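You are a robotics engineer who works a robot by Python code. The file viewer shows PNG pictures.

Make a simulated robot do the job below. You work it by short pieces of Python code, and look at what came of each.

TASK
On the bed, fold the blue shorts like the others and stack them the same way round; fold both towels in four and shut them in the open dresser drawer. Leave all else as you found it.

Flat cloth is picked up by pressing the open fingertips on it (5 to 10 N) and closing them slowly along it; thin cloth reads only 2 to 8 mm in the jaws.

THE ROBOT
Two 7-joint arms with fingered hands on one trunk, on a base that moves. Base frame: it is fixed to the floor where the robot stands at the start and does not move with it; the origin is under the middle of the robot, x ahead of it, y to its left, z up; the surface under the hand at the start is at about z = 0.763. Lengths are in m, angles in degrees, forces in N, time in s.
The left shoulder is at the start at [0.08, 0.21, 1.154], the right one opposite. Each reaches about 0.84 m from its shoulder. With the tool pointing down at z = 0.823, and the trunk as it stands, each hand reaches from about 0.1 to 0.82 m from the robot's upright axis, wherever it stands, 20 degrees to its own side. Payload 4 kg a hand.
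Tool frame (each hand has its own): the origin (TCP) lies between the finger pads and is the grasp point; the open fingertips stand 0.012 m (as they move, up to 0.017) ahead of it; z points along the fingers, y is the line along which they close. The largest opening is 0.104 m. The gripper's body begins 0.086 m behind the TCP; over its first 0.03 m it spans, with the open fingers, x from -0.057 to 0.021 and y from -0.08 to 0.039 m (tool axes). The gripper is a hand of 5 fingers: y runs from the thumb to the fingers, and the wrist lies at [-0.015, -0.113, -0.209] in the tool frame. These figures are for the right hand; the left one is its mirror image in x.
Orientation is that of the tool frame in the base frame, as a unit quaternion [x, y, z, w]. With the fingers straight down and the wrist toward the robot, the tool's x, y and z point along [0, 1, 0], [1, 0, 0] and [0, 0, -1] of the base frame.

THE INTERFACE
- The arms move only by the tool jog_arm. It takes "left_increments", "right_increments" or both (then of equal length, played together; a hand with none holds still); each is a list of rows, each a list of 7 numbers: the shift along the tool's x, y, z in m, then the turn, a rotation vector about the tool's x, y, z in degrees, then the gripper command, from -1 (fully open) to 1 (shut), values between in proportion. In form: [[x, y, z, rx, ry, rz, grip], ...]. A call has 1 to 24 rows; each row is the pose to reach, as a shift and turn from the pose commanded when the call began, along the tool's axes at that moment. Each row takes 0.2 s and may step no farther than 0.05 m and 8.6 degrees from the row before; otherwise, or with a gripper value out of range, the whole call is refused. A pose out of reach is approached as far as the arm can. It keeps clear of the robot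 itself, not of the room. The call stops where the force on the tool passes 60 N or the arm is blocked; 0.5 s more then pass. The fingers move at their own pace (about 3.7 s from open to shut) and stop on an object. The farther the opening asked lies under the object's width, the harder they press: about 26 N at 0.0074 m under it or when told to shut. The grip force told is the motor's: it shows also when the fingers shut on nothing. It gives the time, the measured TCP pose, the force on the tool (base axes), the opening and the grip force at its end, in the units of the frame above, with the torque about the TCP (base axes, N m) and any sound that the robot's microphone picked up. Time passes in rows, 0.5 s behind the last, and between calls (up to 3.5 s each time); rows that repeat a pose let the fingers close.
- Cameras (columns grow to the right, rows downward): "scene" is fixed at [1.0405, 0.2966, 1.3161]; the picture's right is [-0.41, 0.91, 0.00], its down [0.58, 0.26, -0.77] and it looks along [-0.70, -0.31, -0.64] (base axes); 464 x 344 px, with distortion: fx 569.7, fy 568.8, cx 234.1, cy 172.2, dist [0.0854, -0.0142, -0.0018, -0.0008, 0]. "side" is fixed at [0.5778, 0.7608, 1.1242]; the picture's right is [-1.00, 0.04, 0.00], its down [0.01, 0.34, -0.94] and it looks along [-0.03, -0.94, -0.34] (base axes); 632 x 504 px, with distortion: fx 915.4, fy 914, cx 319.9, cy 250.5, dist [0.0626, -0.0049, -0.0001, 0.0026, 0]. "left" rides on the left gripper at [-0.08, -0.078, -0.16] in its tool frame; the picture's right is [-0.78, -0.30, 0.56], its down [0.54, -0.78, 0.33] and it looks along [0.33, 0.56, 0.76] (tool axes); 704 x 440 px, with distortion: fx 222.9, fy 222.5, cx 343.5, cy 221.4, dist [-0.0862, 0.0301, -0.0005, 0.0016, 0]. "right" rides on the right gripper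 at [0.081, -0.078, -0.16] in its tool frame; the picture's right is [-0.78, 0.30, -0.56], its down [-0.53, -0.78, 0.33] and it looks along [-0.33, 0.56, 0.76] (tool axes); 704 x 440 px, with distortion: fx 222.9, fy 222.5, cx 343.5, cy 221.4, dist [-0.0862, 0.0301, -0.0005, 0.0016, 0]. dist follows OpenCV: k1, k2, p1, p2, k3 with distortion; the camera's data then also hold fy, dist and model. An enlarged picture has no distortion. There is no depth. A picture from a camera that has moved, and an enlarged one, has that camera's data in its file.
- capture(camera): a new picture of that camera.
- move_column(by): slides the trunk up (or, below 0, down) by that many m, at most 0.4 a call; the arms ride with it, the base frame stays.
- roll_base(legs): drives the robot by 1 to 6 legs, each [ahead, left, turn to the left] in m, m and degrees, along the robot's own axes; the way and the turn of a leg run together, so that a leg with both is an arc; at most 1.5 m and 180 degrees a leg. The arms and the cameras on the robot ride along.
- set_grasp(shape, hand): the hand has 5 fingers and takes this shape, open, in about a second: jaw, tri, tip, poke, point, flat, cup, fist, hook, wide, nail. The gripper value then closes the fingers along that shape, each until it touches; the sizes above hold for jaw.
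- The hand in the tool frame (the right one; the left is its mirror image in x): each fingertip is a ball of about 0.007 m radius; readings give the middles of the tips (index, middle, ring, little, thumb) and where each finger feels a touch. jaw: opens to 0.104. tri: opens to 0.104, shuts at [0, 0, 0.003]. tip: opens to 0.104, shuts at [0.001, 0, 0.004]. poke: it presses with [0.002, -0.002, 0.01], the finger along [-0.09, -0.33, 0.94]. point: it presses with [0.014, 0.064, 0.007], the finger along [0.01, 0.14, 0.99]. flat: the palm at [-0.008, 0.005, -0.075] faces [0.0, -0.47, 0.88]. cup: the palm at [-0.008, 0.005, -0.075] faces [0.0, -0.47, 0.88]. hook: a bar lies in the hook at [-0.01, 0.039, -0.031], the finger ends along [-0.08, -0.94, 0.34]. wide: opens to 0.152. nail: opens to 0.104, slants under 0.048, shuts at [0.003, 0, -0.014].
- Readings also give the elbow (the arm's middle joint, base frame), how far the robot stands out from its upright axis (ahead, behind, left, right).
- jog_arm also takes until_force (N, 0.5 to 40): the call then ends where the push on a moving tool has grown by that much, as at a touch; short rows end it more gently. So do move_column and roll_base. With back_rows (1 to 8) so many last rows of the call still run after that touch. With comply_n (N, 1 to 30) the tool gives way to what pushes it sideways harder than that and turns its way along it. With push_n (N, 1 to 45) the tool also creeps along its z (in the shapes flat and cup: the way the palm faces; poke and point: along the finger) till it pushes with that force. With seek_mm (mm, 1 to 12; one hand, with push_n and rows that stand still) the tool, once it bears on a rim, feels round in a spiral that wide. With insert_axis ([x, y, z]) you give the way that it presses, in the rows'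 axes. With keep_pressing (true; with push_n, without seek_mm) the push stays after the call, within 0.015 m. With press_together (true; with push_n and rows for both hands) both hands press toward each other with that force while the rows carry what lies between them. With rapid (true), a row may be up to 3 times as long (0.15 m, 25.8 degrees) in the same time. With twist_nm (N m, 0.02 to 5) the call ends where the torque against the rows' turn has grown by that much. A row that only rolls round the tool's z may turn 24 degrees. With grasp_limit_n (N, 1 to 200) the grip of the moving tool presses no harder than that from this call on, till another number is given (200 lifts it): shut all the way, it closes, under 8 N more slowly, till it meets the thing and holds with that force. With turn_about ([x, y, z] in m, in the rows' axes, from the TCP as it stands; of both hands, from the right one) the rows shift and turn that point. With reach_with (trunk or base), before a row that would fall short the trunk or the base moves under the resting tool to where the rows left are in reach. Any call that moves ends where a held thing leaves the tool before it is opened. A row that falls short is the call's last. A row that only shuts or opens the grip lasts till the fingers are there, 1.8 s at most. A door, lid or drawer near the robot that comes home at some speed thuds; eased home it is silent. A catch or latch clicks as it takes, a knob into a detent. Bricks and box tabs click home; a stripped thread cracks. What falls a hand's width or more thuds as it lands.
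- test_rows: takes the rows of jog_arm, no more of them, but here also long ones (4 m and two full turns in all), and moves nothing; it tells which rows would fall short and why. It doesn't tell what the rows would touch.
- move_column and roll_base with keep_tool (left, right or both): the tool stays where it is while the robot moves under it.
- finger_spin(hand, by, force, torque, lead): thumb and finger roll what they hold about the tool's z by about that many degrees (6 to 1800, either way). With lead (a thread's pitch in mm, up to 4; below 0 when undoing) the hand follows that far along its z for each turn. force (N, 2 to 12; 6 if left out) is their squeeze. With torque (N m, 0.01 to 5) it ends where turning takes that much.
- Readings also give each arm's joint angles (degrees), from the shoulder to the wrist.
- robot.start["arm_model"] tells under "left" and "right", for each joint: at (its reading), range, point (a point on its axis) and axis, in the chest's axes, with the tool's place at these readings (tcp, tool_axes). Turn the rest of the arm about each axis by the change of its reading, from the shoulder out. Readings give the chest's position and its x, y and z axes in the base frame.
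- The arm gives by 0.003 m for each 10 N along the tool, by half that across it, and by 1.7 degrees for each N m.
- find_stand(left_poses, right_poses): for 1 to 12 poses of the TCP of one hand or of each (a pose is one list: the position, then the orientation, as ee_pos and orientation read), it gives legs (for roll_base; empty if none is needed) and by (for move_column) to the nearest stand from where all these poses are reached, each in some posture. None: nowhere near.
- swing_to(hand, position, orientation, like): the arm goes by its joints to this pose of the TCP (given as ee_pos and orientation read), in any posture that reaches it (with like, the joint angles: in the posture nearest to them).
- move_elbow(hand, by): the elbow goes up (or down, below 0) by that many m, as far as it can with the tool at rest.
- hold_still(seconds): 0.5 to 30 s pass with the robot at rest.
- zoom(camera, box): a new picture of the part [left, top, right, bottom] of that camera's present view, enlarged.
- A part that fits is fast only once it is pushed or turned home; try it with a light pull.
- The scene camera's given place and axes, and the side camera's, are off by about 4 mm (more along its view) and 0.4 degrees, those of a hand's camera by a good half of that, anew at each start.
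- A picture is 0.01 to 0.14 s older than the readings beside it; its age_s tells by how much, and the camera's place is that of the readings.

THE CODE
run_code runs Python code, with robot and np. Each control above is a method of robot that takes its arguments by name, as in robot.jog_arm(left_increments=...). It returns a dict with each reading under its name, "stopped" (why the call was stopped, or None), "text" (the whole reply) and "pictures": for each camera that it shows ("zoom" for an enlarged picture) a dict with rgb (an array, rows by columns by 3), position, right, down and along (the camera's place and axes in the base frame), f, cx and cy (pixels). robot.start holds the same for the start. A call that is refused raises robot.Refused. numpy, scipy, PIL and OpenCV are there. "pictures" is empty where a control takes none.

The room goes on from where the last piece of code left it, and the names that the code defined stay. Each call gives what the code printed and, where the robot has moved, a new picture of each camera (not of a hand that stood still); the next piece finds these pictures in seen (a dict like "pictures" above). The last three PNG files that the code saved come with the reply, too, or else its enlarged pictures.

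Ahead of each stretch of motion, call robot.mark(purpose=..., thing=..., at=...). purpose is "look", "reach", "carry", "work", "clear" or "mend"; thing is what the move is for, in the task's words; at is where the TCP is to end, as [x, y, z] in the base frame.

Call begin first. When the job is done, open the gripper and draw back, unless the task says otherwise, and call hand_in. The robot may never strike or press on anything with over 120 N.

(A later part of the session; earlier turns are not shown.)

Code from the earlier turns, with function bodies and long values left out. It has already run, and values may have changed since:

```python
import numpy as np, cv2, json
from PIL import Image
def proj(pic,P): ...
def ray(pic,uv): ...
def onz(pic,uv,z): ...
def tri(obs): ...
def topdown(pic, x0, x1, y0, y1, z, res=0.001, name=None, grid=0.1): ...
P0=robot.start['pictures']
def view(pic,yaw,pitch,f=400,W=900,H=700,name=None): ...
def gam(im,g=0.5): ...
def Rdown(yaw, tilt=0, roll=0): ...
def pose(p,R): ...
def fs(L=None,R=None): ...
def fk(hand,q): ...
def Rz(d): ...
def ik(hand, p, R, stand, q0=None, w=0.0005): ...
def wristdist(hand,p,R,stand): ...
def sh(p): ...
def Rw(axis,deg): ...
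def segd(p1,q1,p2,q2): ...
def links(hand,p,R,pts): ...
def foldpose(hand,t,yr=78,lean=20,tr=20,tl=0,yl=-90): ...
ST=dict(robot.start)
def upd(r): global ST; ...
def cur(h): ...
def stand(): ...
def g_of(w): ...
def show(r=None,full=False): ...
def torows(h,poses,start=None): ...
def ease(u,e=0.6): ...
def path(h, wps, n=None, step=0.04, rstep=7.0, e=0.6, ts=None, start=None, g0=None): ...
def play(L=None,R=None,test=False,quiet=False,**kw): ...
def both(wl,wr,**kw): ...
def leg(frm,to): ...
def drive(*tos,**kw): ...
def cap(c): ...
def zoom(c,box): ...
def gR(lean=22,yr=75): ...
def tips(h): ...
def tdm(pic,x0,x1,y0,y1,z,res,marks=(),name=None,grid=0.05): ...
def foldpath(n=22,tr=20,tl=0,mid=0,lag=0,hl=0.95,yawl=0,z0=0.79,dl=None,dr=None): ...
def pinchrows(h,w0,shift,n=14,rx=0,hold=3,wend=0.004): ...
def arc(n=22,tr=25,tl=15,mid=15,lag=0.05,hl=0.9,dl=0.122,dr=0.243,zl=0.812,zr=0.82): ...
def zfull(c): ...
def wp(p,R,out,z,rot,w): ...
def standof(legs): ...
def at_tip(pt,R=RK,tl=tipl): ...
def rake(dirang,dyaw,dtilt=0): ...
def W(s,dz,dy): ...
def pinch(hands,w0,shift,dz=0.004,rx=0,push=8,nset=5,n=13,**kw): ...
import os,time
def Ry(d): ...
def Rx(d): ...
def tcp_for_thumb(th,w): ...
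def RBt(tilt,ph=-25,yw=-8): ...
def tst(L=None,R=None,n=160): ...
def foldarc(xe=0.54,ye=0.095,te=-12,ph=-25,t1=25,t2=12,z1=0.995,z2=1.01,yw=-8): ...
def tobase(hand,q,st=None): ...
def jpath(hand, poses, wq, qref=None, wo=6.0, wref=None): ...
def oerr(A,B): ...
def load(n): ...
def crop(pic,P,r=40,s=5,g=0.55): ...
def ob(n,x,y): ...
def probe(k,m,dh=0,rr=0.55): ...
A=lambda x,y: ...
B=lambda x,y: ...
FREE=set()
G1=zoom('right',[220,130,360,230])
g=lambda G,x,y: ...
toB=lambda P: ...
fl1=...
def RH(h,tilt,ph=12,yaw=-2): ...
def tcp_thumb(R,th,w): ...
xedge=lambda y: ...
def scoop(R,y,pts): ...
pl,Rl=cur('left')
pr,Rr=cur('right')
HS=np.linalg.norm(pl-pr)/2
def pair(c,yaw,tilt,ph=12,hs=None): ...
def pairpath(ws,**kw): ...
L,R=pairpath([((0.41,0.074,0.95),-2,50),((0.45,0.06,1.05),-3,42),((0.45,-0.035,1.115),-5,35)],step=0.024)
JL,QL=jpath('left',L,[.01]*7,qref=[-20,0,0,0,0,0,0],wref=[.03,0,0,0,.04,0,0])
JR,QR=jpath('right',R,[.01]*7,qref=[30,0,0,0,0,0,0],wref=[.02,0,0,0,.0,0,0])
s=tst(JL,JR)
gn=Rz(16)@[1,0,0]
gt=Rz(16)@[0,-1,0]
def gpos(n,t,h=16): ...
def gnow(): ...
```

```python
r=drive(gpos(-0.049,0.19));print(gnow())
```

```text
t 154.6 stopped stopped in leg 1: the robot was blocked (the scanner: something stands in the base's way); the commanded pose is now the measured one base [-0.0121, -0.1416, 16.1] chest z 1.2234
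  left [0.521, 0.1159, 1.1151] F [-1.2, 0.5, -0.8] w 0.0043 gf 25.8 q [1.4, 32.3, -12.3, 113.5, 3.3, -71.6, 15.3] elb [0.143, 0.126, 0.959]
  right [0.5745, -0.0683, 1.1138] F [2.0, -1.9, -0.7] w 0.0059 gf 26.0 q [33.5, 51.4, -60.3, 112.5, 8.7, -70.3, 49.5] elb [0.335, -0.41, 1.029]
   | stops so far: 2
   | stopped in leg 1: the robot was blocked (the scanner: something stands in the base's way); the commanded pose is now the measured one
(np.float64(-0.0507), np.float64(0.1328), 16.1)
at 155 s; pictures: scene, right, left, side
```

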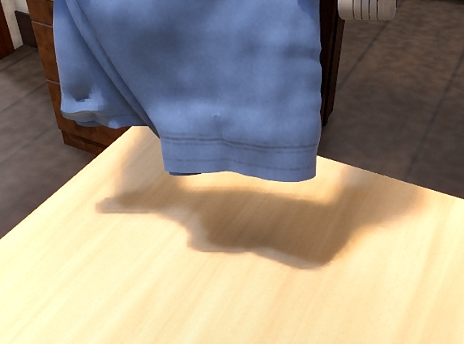

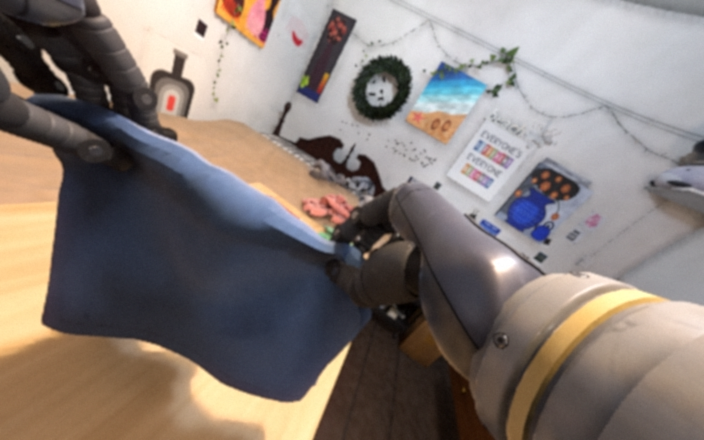

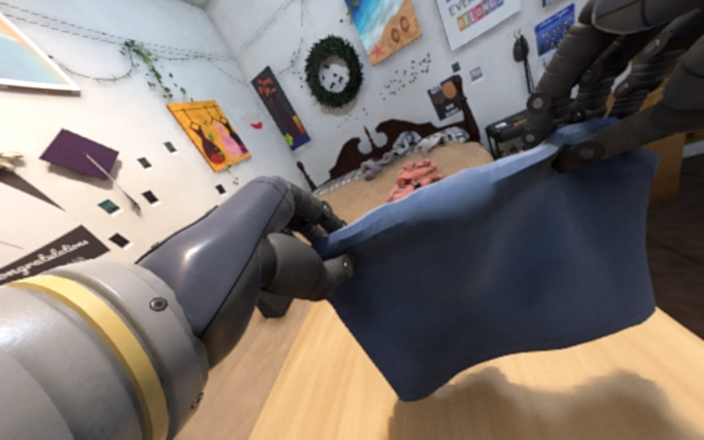

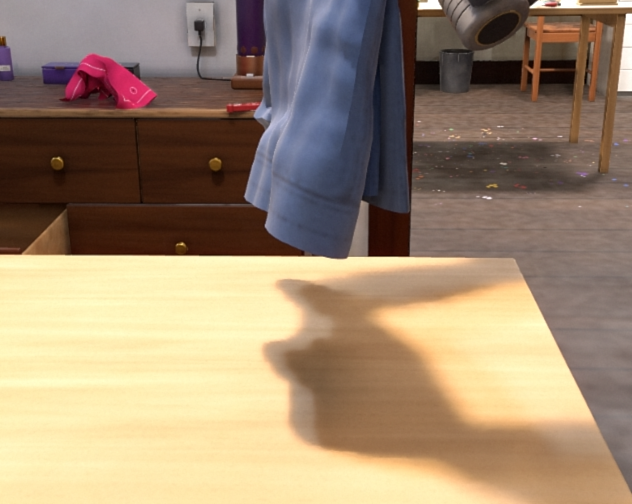

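```python
def probe2(k,m,rr=0.50):
    x,y,h,z=stand();d=Rz(h)@[k*0.075,m*0.075,0];st=(x+d[0],y+d[1],h,z)
    out={}
    for hand,s in (('left',1),('right',-1)):
        P=[]
        shp=np.array([st[0],st[1],z])+Rz(h)@[0.0777,0.21*s,0]
        for az in (0,90):
            R=Rdown(h+s*az);w=shp+Rz(h+s*az)@[rr,0,0]+[0,0,-0.02]
            P.append(pose(w-R@np.array([0.015*s,-0.113,-0.209]),R))
        out[hand]=P
    l,b=fs(out['left'],out['right'])
    return np.round(st[:2],3),(None if l is None else standof(l)[:2])
FL=np.vstack([onz(G1,fl1[:8],0.248),onz(G1,fl1[8:],0.2)])[:,:2]
def dchest(p):
    q=Rz(3.5)[:2,:2]@(np.array(p)-[-0.234,-0.336]);return np.hypot(max(q[0],0),max(q[1],0))
acc=set()
for k in range(-3,4):
    for m in range(2,-9,-1):
        a,b=probe2(k,m,0.53)
        if b is not None: acc.add(tuple(map(float,b)))
for b in sorted(acc): print(b,'flute',round(np.linalg.norm(FL-b,axis=1).min(),3),'chest',round(dchest(b),3))
```

```text
(-0.126, -0.018) flute 0.423 chest 0.336
(-0.054, 0.003) flute 0.369 chest 0.384
(-0.033, -0.07) flute 0.317 chest 0.333
(-0.012, -0.142) flute 0.277 chest 0.295
(0.018, 0.023) flute 0.319 chest 0.439
(0.061, -0.667) flute 0.461 chest 0.315
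(0.082, -0.739) flute 0.509 chest 0.34
(0.092, -0.502) flute 0.318 chest 0.336
(0.113, -0.574) flute 0.356 chest 0.361
(0.133, -0.646) flute 0.403 chest 0.385
(0.154, -0.718) flute 0.455 chest 0.411
(0.185, -0.553) flute 0.297 chest 0.431
(0.206, -0.625) flute 0.349 chest 0.457
(0.226, -0.697) flute 0.408 chest 0.481
(0.278, -0.604) flute 0.304 chest 0.527
(0.298, -0.676) flute 0.371 chest 0.552
(0.37, -0.656) flute 0.347 chest 0.622
(0.443, -0.635) flute 0.336 chest 0.694
at 155 s; pictures: scene, side
```

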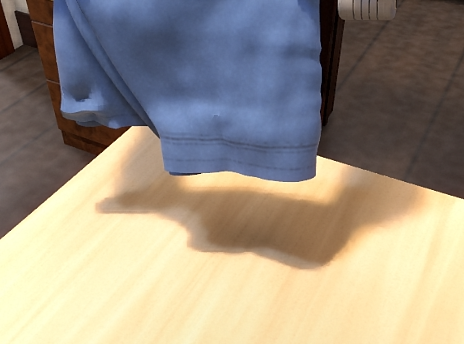

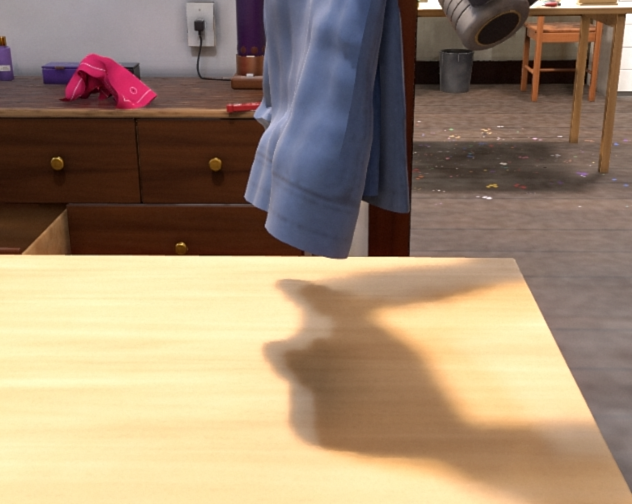

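```python
r=drive(gpos(-0.056,0.165));print(gnow())
```

```text
t 157.2 stopped stopped in leg 1: the robot was blocked (the scanner: something stands in the base's way); the commanded pose is now the measured one base [-0.0135, -0.1512, 16.0] chest z 1.2234
  left [0.5214, 0.1108, 1.1151] F [-0.3, 0.5, -0.2] w 0.0043 gf 25.8 q [1.4, 32.3, -12.3, 113.5, 3.3, -71.6, 15.3] elb [0.143, 0.121, 0.959]
  right [0.575, -0.0735, 1.1138] F [1.5, -2.2, -1.3] w 0.0059 gf 25.9 q [33.5, 51.4, -60.3, 112.5, 8.7, -70.3, 49.5] elb [0.335, -0.415, 1.029]
   | stops so far: 3
   | stopped in leg 1: the robot was blocked (the scanner: something stands in the base's way); the commanded pose is now the measured one
(np.float64(-0.0547), np.float64(0.1416), 16.0)
at 157 s; pictures: scene, right, left, side
```

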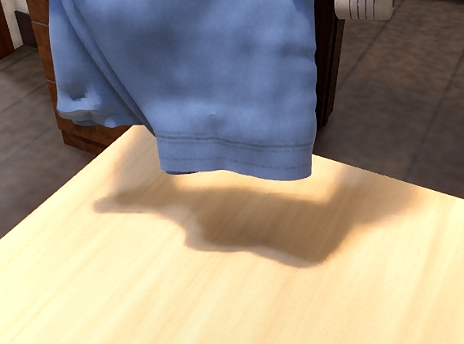

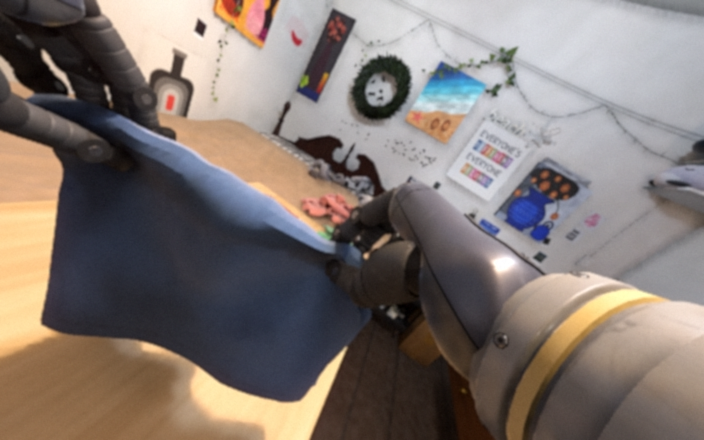

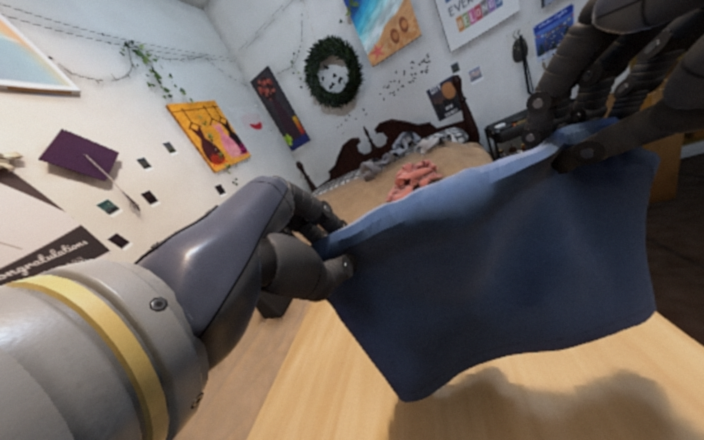

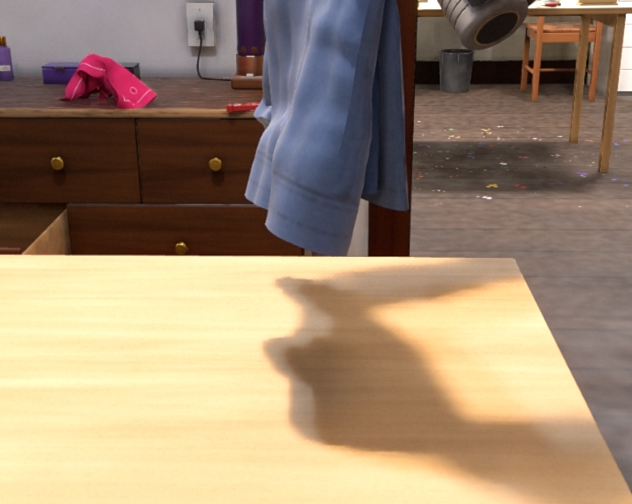

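```python
names=[f[:-4] for f in sorted(os.listdir('pics')) if f.endswith('scene.png')]
S_=[load(n) for n in names[::max(1,len(names)//25)]]
st=np.stack([topdown(p,-2.4,0.4,-1.6,0.8,0.0,0.004,None,0) for p in S_])
a=gam(topdown(load('019_scene'),-2.4,0.4,-1.6,0.8,0.0,0.004,None,0.2),0.6)
b=gam(topdown(P0['scene'],-2.4,0.4,-1.6,0.8,0.0,0.004,None,0.2),0.6)
Image.fromarray(np.hstack([a,b])).save('a.png')
Image.fromarray(gam(topdown(P0['side'],-1.6,1.6,-6.0,-1.0,0.0,0.005,None,0.5),0.7)).save('b.png')
z=zoom('scene',[300,0,464,130]);Image.fromarray(gam(cv2.resize(z['rgb'],None,fx=2,fy=2),0.6)).save('c.png')
```

```text
at 157 s; pictures: a.png, b.png, c.png
```

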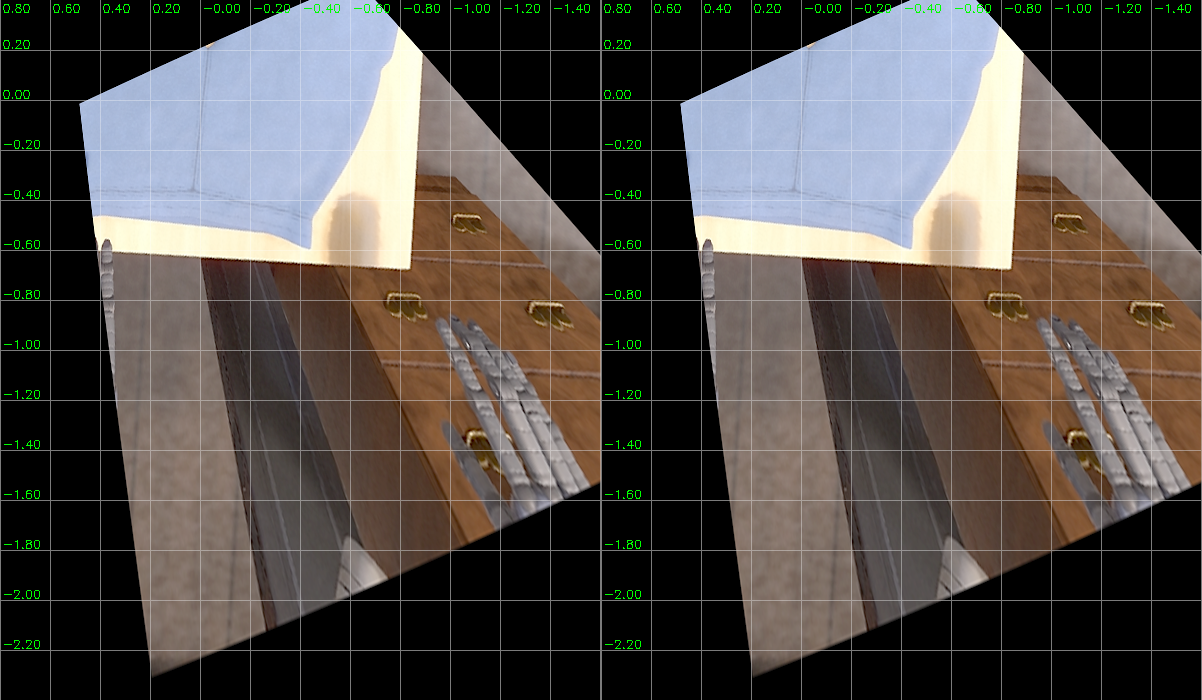

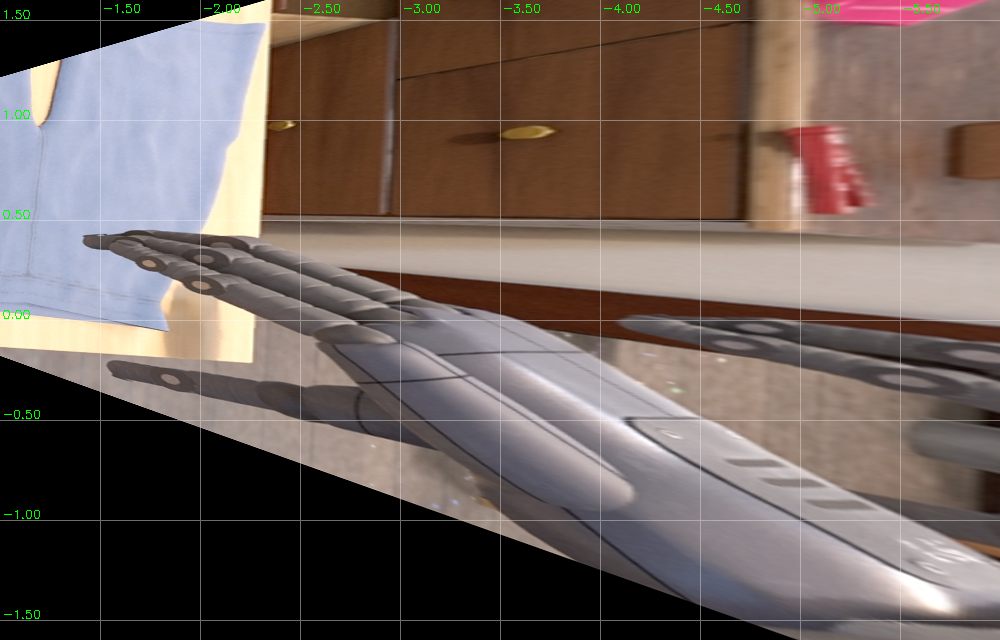

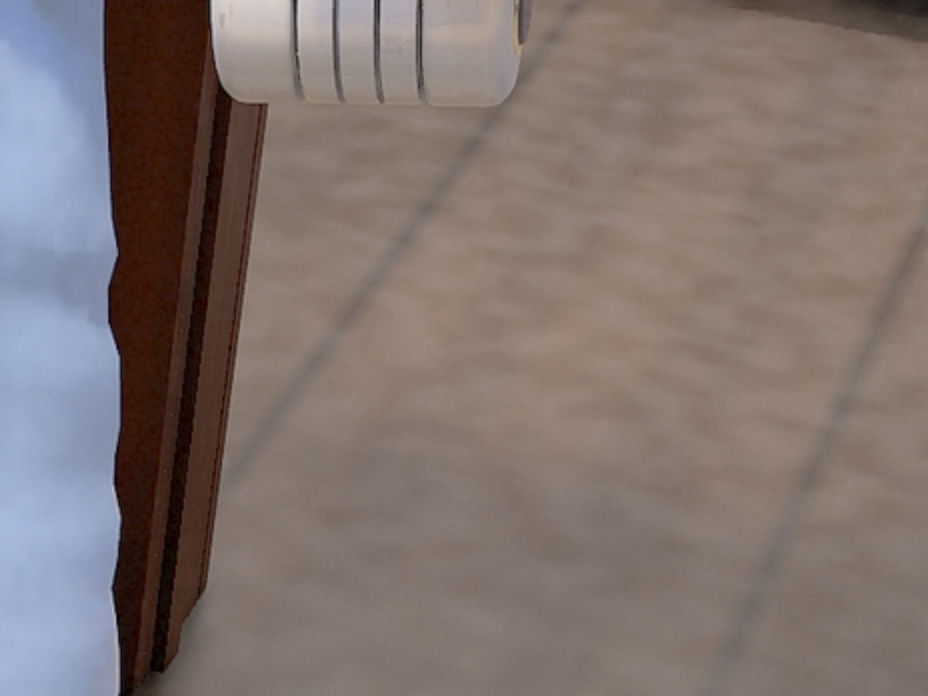

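```python
print('jamb',onz(z,np.array([(122,693),(165,670),(205,590)])/2,0).round(3).tolist(),'far wall',onz(z,np.array([(740,8),(927,42)])/2,0).round(3).tolist())
robot.mark(purpose='carry',thing='blue shorts',at=[1.02,0.19,0.83])
drive(gpos(-0.06,0.06),(-0.33,0.17,-3.5))
def freemap(ks,ms,rr=0.53):
    acc=set();t0=time.time()
    for k in ks:
        for m in ms:
            a,b=probe2(k,m,rr)
            if b is not None: acc.add(tuple(map(float,b)))
    return acc
ACC=freemap(range(-17,-3),range(4,-5,-1))
for b in sorted(ACC): print(b,end=' ')
print(ST['stands out'])
```

```text
jamb [[-0.787, -0.16, 0.0], [-0.829, -0.14, 0.0], [-0.945, -0.144, 0.0]] far wall [[-2.24, 0.052, 0.0], [-2.231, 0.242, 0.0]]
t 160.9 stopped None base [-0.3239, 0.171, -3.1] chest z 1.2234
  left [0.2639, 0.2404, 1.1149] F [-0.4, 0.4, -1.6] w 0.0043 gf 26.2 q [1.3, 32.2, -12.3, 113.5, 3.2, -71.6, 15.3] elb [-0.09, 0.373, 0.959]
  right [0.2547, 0.0487, 1.1137] F [-0.6, 0.0, -0.5] w 0.0059 gf 25.5 q [33.5, 51.4, -60.3, 112.5, 8.8, -70.3, 49.4] elb [-0.083, -0.197, 1.029]
   | stops so far: 3
(-1.538, -0.064) (-1.534, 0.011) (-1.53, 0.086) (-1.526, 0.161) (-1.522, 0.236) (-1.518, 0.311) (-1.514, 0.386) (-1.463, -0.068) (-1.459, 0.007) (-1.455, 0.082) (-1.451, 0.157) (-1.447, 0.232) (-1.443, 0.307) (-1.389, -0.072) (-1.385, 0.003) (-1.38, 0.078) (-1.376, 0.153) (-1.372, 0.228) (-1.314, -0.076) (-1.31, -0.001) (-1.306, 0.074) (-1.302, 0.149) (-1.297, 0.224) (-1.239, -0.08) (-1.235, -0.005) (-1.231, 0.07) (-1.227, 0.145) (-1.223, 0.22) (-1.156, 0.066) (-1.152, 0.141) (-1.148, 0.216) (-1.077, 0.137) (-1.073, 0.212) (-1.069, 0.286) (-0.998, 0.208) (-0.994, 0.282) (-0.923, 0.203) (-0.919, 0.278) (-0.848, 0.199) (-0.844, 0.274) (-0.773, 0.195) (-0.698, 0.191) (-0.628, 0.112) (-0.623, 0.187) (-0.619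, 0.262) (-0.557, 0.033) (-0.553, 0.108) (-0.549, 0.183) (-0.545, 0.258) [0.62, 0.27, 0.28, 0.42]
at 164 s; pictures: scene, right, left, side
```

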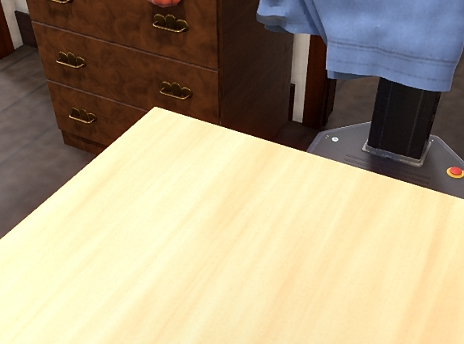

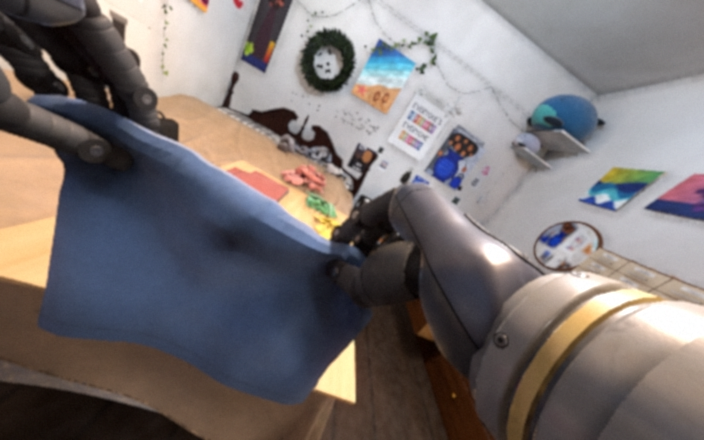

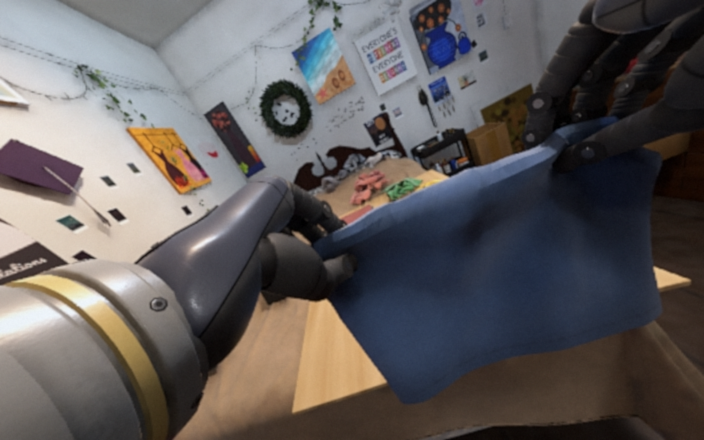

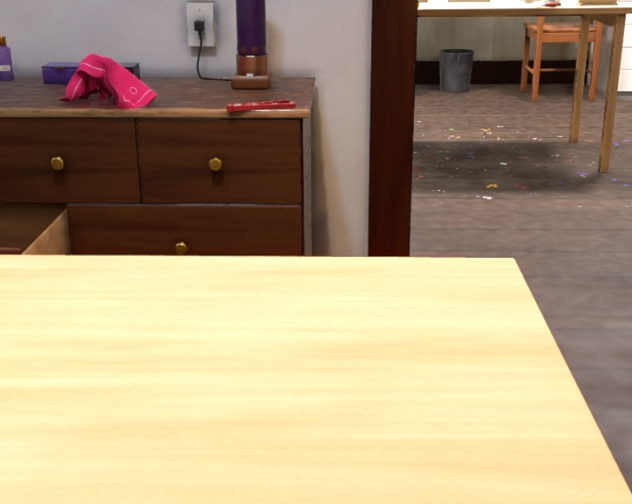

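```python
def drawmap(sets,name='a.png'):
    im=np.full((900,900,3),255,np.uint8);f=lambda x,y:(int((1.5-y)*150),int((2.2-x)*150))
    for gx in np.arange(-3.5,2.1,0.5): cv2.line(im,f(gx,1.5),f(gx,-4.5),(220,220,220),1);cv2.putText(im,'%.1f'%gx,f(gx,1.5),0,0.4,(0,0,0),1)
    for gy in np.arange(-4.5,1.6,0.5): cv2.line(im,f(2.2,gy),f(-3.8,gy),(220,220,220),1);cv2.putText(im,'%.1f'%gy,f(2.1,gy),0,0.4,(0,0,0),1)
    for s in sets:
        for b in s: cv2.circle(im,f(*b),3,(0,160,0),-1)
    cv2.circle(im,f(*stand()[:2]),39,(255,0,0),1)
    Image.fromarray(im).save(name)
ACC|=freemap(range(-17,-11),range(-5,-18,-1))
ACC|=freemap(range(-17,-11,2),range(5,17,2))
drawmap([ACC,FREE,acc])
```

```text
at 164 s; pictures: scene, side, a.png
```

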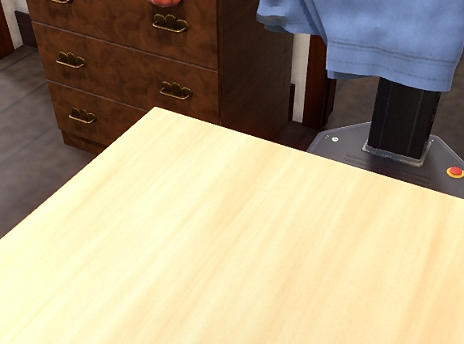

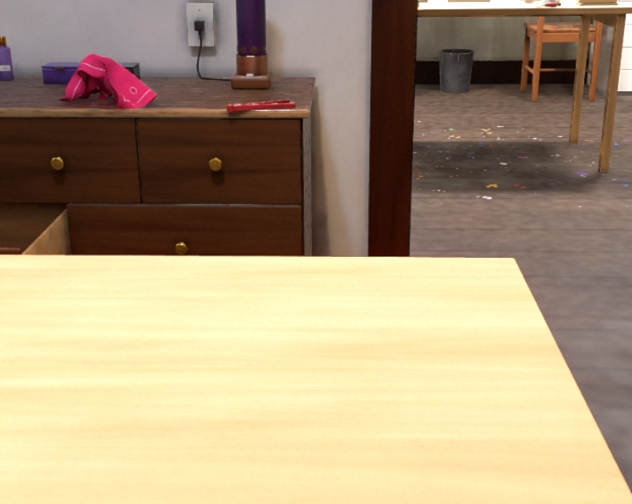

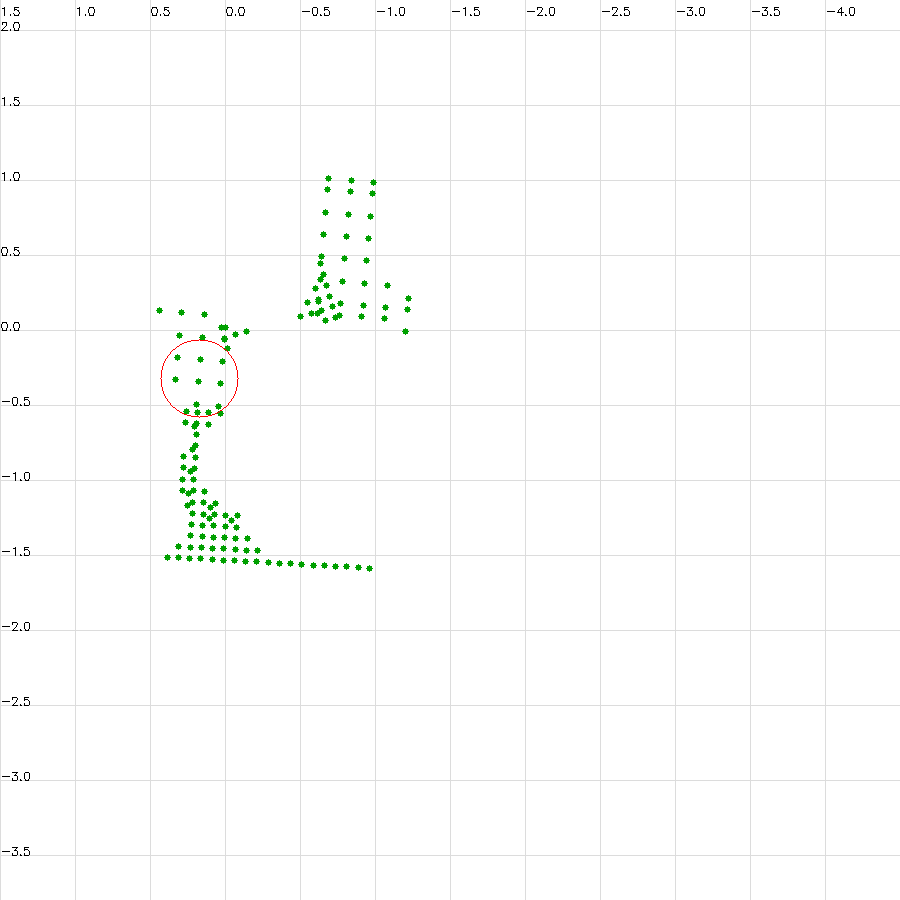

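```python
def relp(a,l,z): s=stand();return np.array([s[0],s[1],0])+Rz(s[2])@[a,l,z]
hd=stand()[2]
robot.mark(purpose='carry',thing='blue shorts',at=[1.02,0.19,0.83])
L,R=pairpath([(relp(0.50,0,1.10),hd,32)],step=0.02)
s=tst(L,R);print(s)
if 'every row' in s:
    play(L,R,quiet=True)
    r=upd(robot.move_elbow(hand='right',by=-0.09));show(r);print(r['stands out'])
```

```text
every row is in reach
t 167.2 stopped None base [-0.3239, 0.171, -3.1] chest z 1.2239
  left [0.1803, 0.2395, 1.1003] F [-0.7, 1.2, -0.4] w 0.0041 gf 25.9 q [-0.8, 22.5, -14.4, 129.2, -1.8, -81.0, 17.6] elb [-0.137, 0.371, 0.939]
  right [0.1699, 0.05, 1.1007] F [-1.0, 0.1, -3.0] w 0.0058 gf 25.5 q [11.6, 25.6, -30.9, 128.8, -1.9, -82.1, 25.4] elb [-0.148, -0.086, 0.946]
   | right hand out of reach, approached as far as the arm can: row 1
   | stops so far: 3
[0.53, 0.27, 0.28, 0.3]
at 167 s; pictures: scene, right, left, side
```

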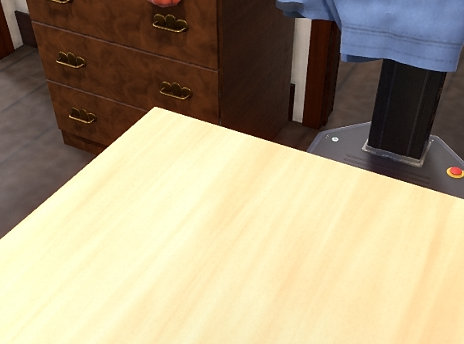

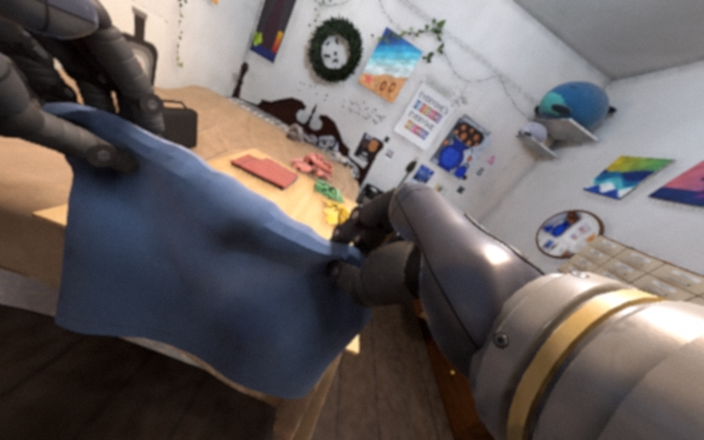

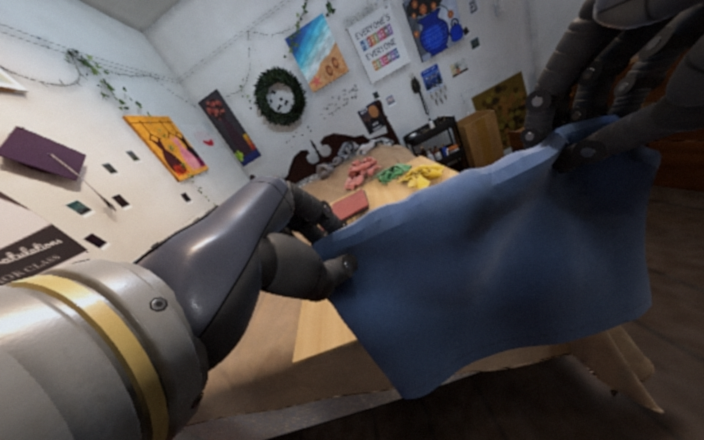

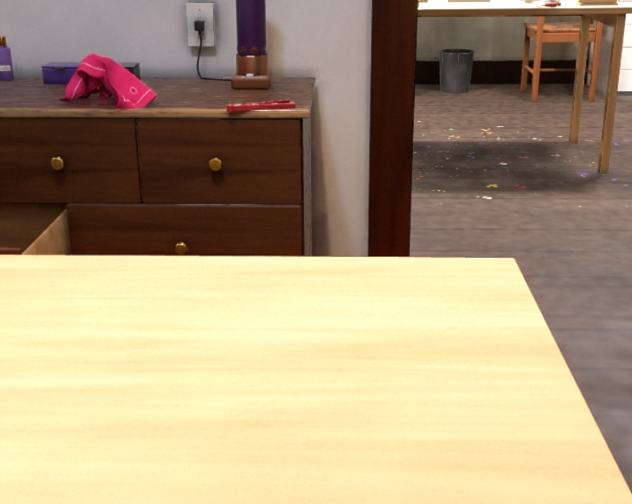

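```python
r=drive((-0.58,0.205,-3.1),(-1.12,0.225,-3.1),(-1.50,0.15,-3.1))
if not r['stopped']:
    A2=freemap(range(-12,3,2),range(4,-18,-2));drawmap([ACC,FREE,acc,A2])
```

```text
t 174.9 stopped None base [-1.4966, 0.1444, -2.9] chest z 1.2239
  left [-0.9921, 0.2199, 1.0996] F [-1.0, 1.0, -2.2] w 0.0041 gf 26.0 q [-0.8, 22.8, -14.4, 129.0, -1.8, -81.4, 17.7] elb [-1.308, 0.351, 0.94]
  right [-1.0023, 0.0314, 1.1001] F [1.0, -0.9, -2.0] w 0.0058 gf 26.0 q [11.7, 25.5, -31.2, 128.8, -2.0, -81.9, 25.5] elb [-1.32, -0.106, 0.946]
   | stops so far: 3
at 179 s; pictures: scene, right, left, side, a.png
```

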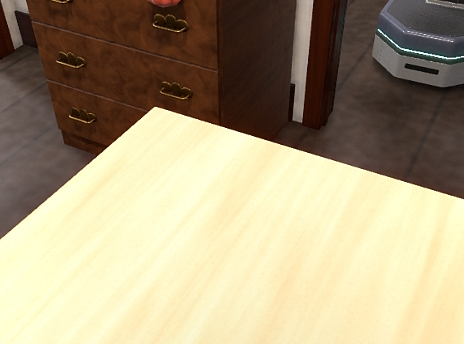

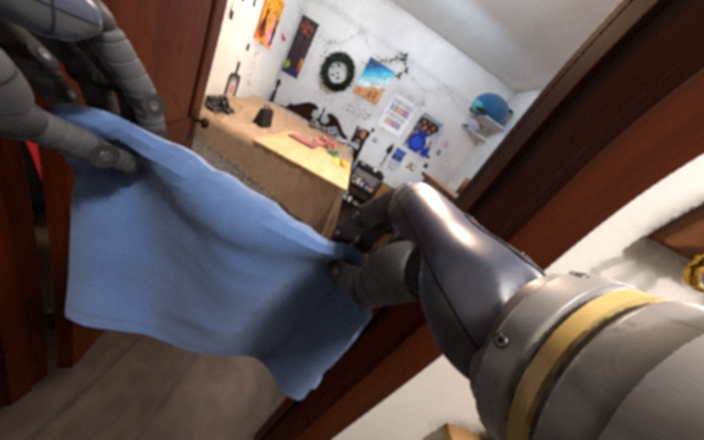

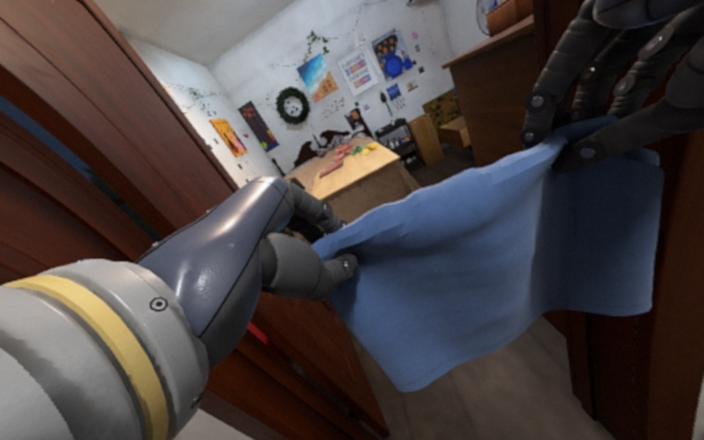

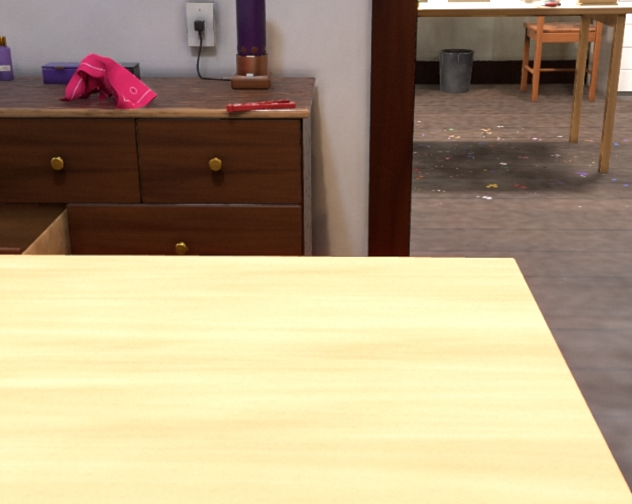

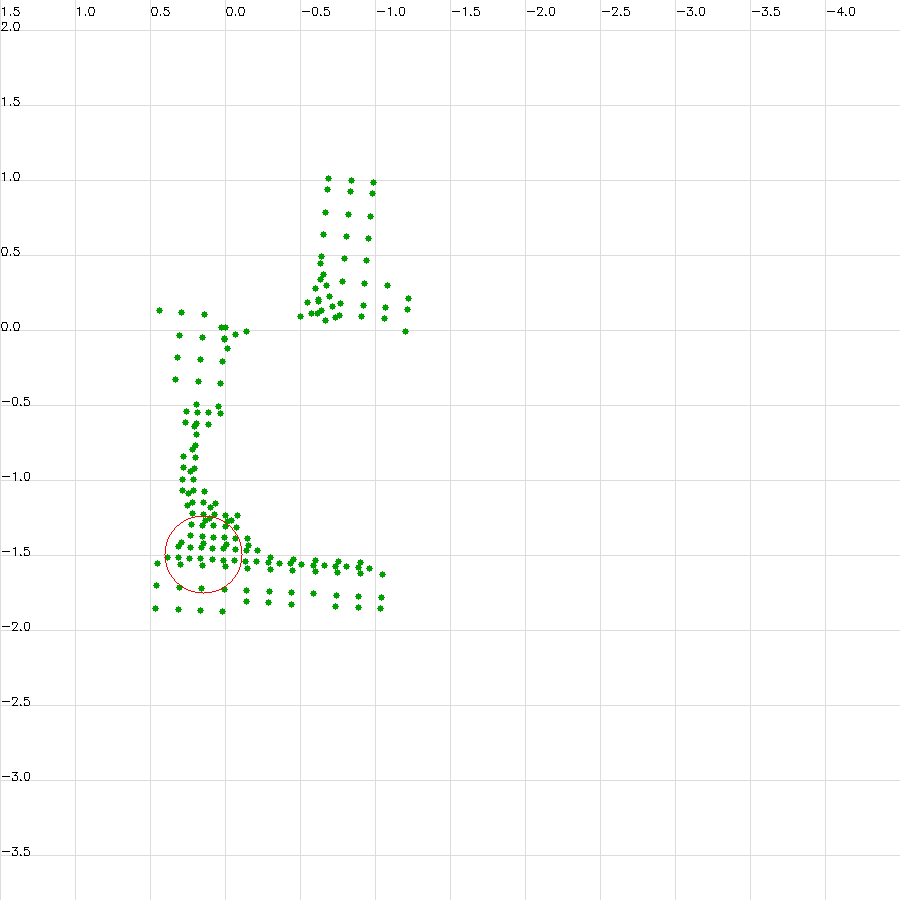

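```python
r=drive((-1.72,0.12,-20),(-1.72,0.0,-93))
view(cap('left'),-110,10,f=330,W=900,H=700,name='a.png');view(cap('right'),-80,10,f=330,W=900,H=700,name='b.png')
```

```text
t 184.2 stopped None base [-1.7251, -0.0009, -93.2] chest z 1.2239
  left [-1.6522, -0.5026, 1.0997] F [0.9, 0.8, -2.7] w 0.0041 gf 25.8 q [-0.9, 22.7, -14.5, 129.1, -1.9, -81.4, 17.7] elb [-1.518, -0.188, 0.94]
  right [-1.8406, -0.4904, 1.1004] F [-1.4, -1.6, -0.9] w 0.0052 gf 26.5 q [11.7, 25.5, -31.1, 128.9, -1.9, -82.0, 25.5] elb [-1.975, -0.172, 0.946]
   | stops so far: 3
at 185 s; pictures: scene, right, left, side, a.png, b.png
```

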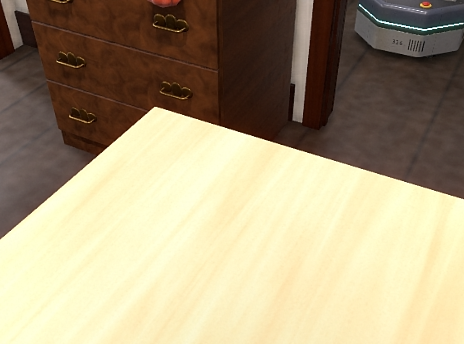

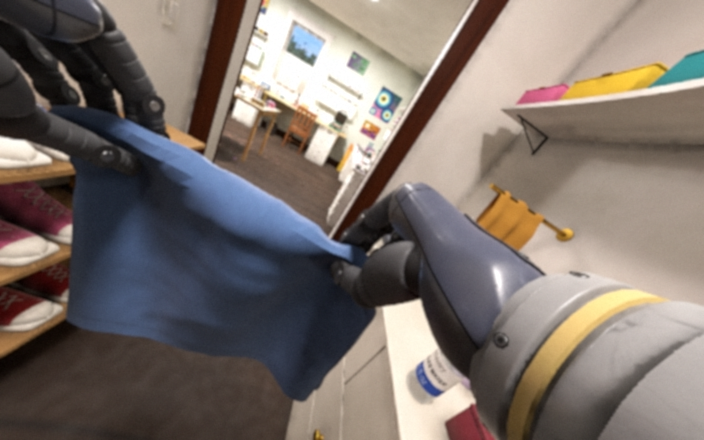

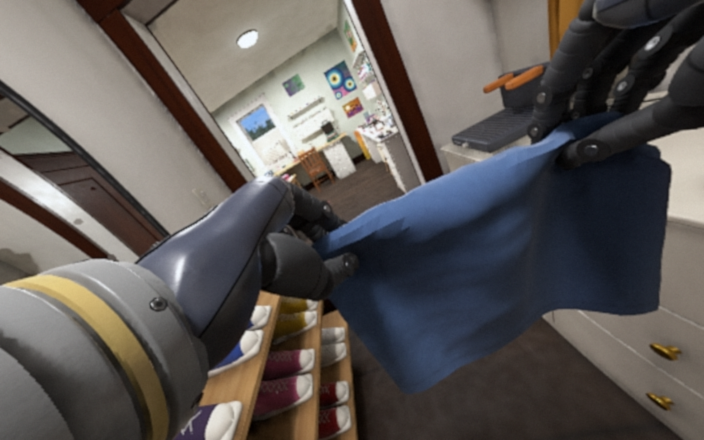

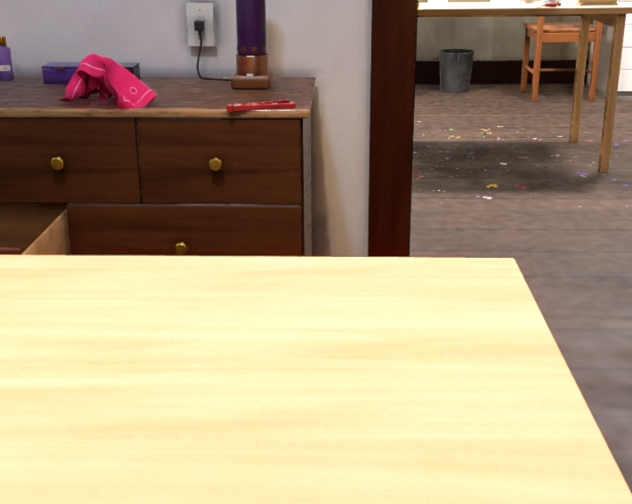

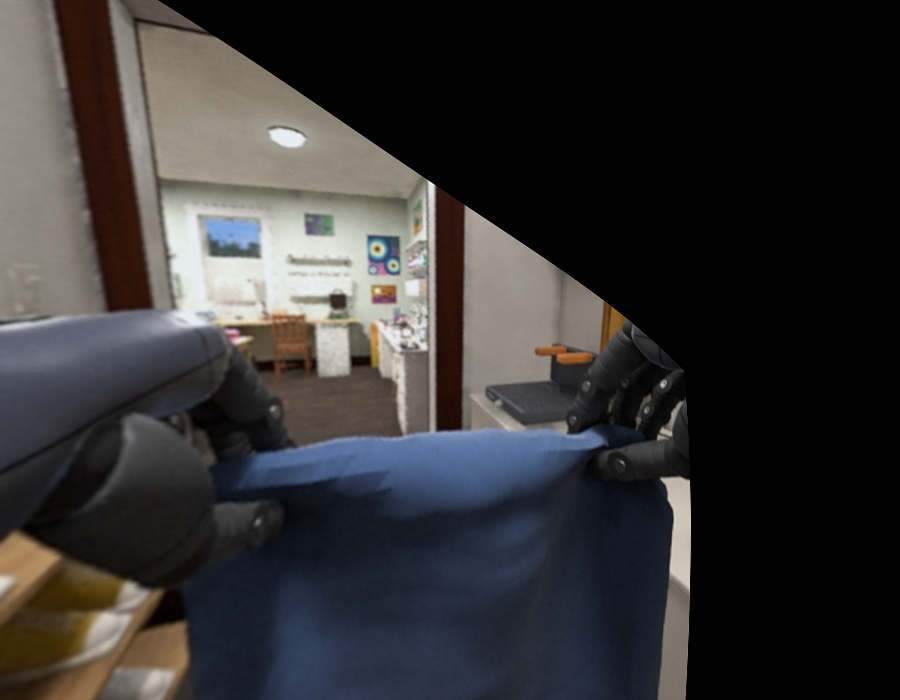

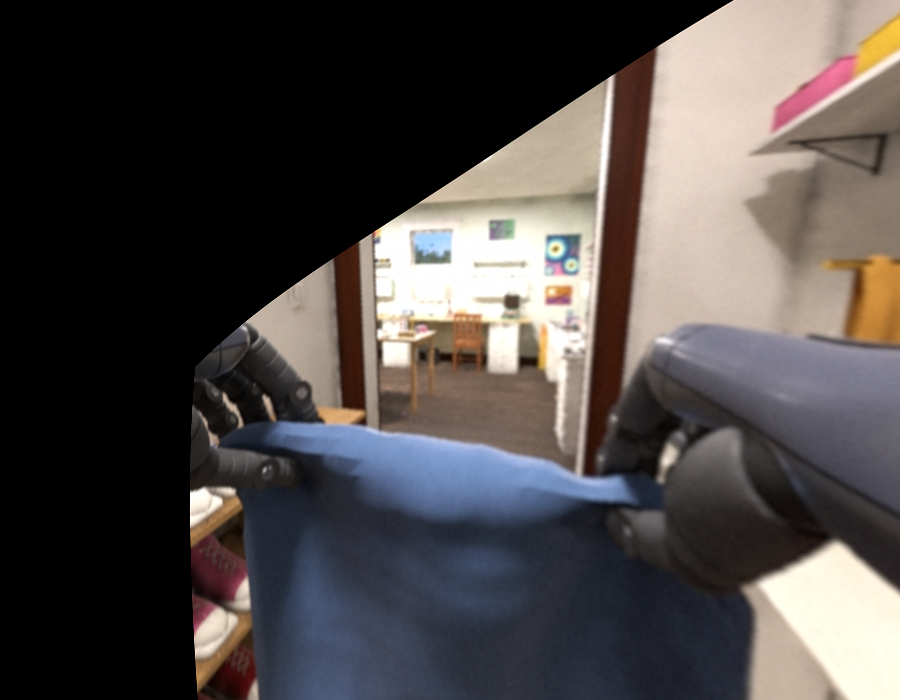

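```python
r=drive((-1.69,-0.85,-93.2))
if not r['stopped']:
    A3=freemap(range(0,17,1),range(3,-4,-1));A3|=freemap(range(11,17,2),range(4,17,2));drawmap([ACC,FREE,acc,A2,A3])
    print(sorted(A3,key=lambda b:-b[1]))
```

```text
t 191.0 stopped None base [-1.6843, -0.8432, -93.1] chest z 1.2239
  left [-1.6129, -1.3459, 1.0991] F [0.3, 1.4, -1.0] w 0.0041 gf 26.3 q [-0.8, 22.7, -14.4, 129.0, -1.8, -81.4, 17.7] elb [-1.481, -1.029, 0.94]
  right [-1.8014, -1.3353, 1.0998] F [-2.5, 0.1, -1.0] w 0.0052 gf 25.8 q [11.7, 25.6, -31.1, 128.8, -1.9, -82.0, 25.5] elb [-1.938, -1.017, 0.946]
   | stops so far: 3
[(-1.838, -0.91), (-1.763, -0.914), (-1.688, -0.918), (-1.613, -0.922), (-1.842, -0.985), (-1.767, -0.989), (-1.692, -0.993), (-1.618, -0.997), (-1.846, -1.06), (-1.771, -1.064), (-1.696, -1.068), (-1.622, -1.072), (-1.85, -1.135), (-1.775, -1.139), (-1.701, -1.143), (-1.626, -1.147), (-1.854, -1.21), (-1.779, -1.214), (-1.705, -1.218), (-1.63, -1.222), (-1.858, -1.284), (-1.784, -1.288), (-1.709, -1.293), (-1.634, -1.297), (-1.862, -1.359), (-1.788, -1.363), (-1.713, -1.367), (-1.638, -1.371), (-1.792, -1.438), (-1.717, -1.442), (-1.642, -1.446), (-1.796, -1.513), (-1.721, -1.517), (-1.646, -1.521), (-1.571, -1.525), (-1.8, -1.588), (-1.725, -1.592), (-1.65, -1.596), (-1.575, -1.6), (-1.5, -1.604), (-1.804, -1.663), (-1.729, -1.667), (-1.654, -1.671), (-1.579, -1.675), (-1.504, -1.679), (-1.808, -1.738), (-1.733, -1.742), (-1.658, -1.746), (-1.583, -1.75), (-1.508, -1.754), (-1.812, -1.813), (-1.737, -1.817), (-1.662, -1.821), (-1.587, -1.825), (-1.512, -1.829), (-1.816, -1.888), (-1.741, -1.892), (-1.666, -1.896), (-1.591, -1.9), (-1.516, -1.904), (-1.82, -1.962), (-1.745, -1.967), (-1.67, -1.971), (-1.595, -1.975), (-1.52, -1.979), (-1.446, -1.983), (-1.974, -2.029),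 (-1.899, -2.033), (-1.824, -2.037), (-1.749, -2.041), (-1.674, -2.045), (-1.599, -2.05), (-1.525, -2.054), (-1.45, -2.058), (-0.551, -2.106)]
at 193 s; pictures: scene, right, left, side, a.png
```

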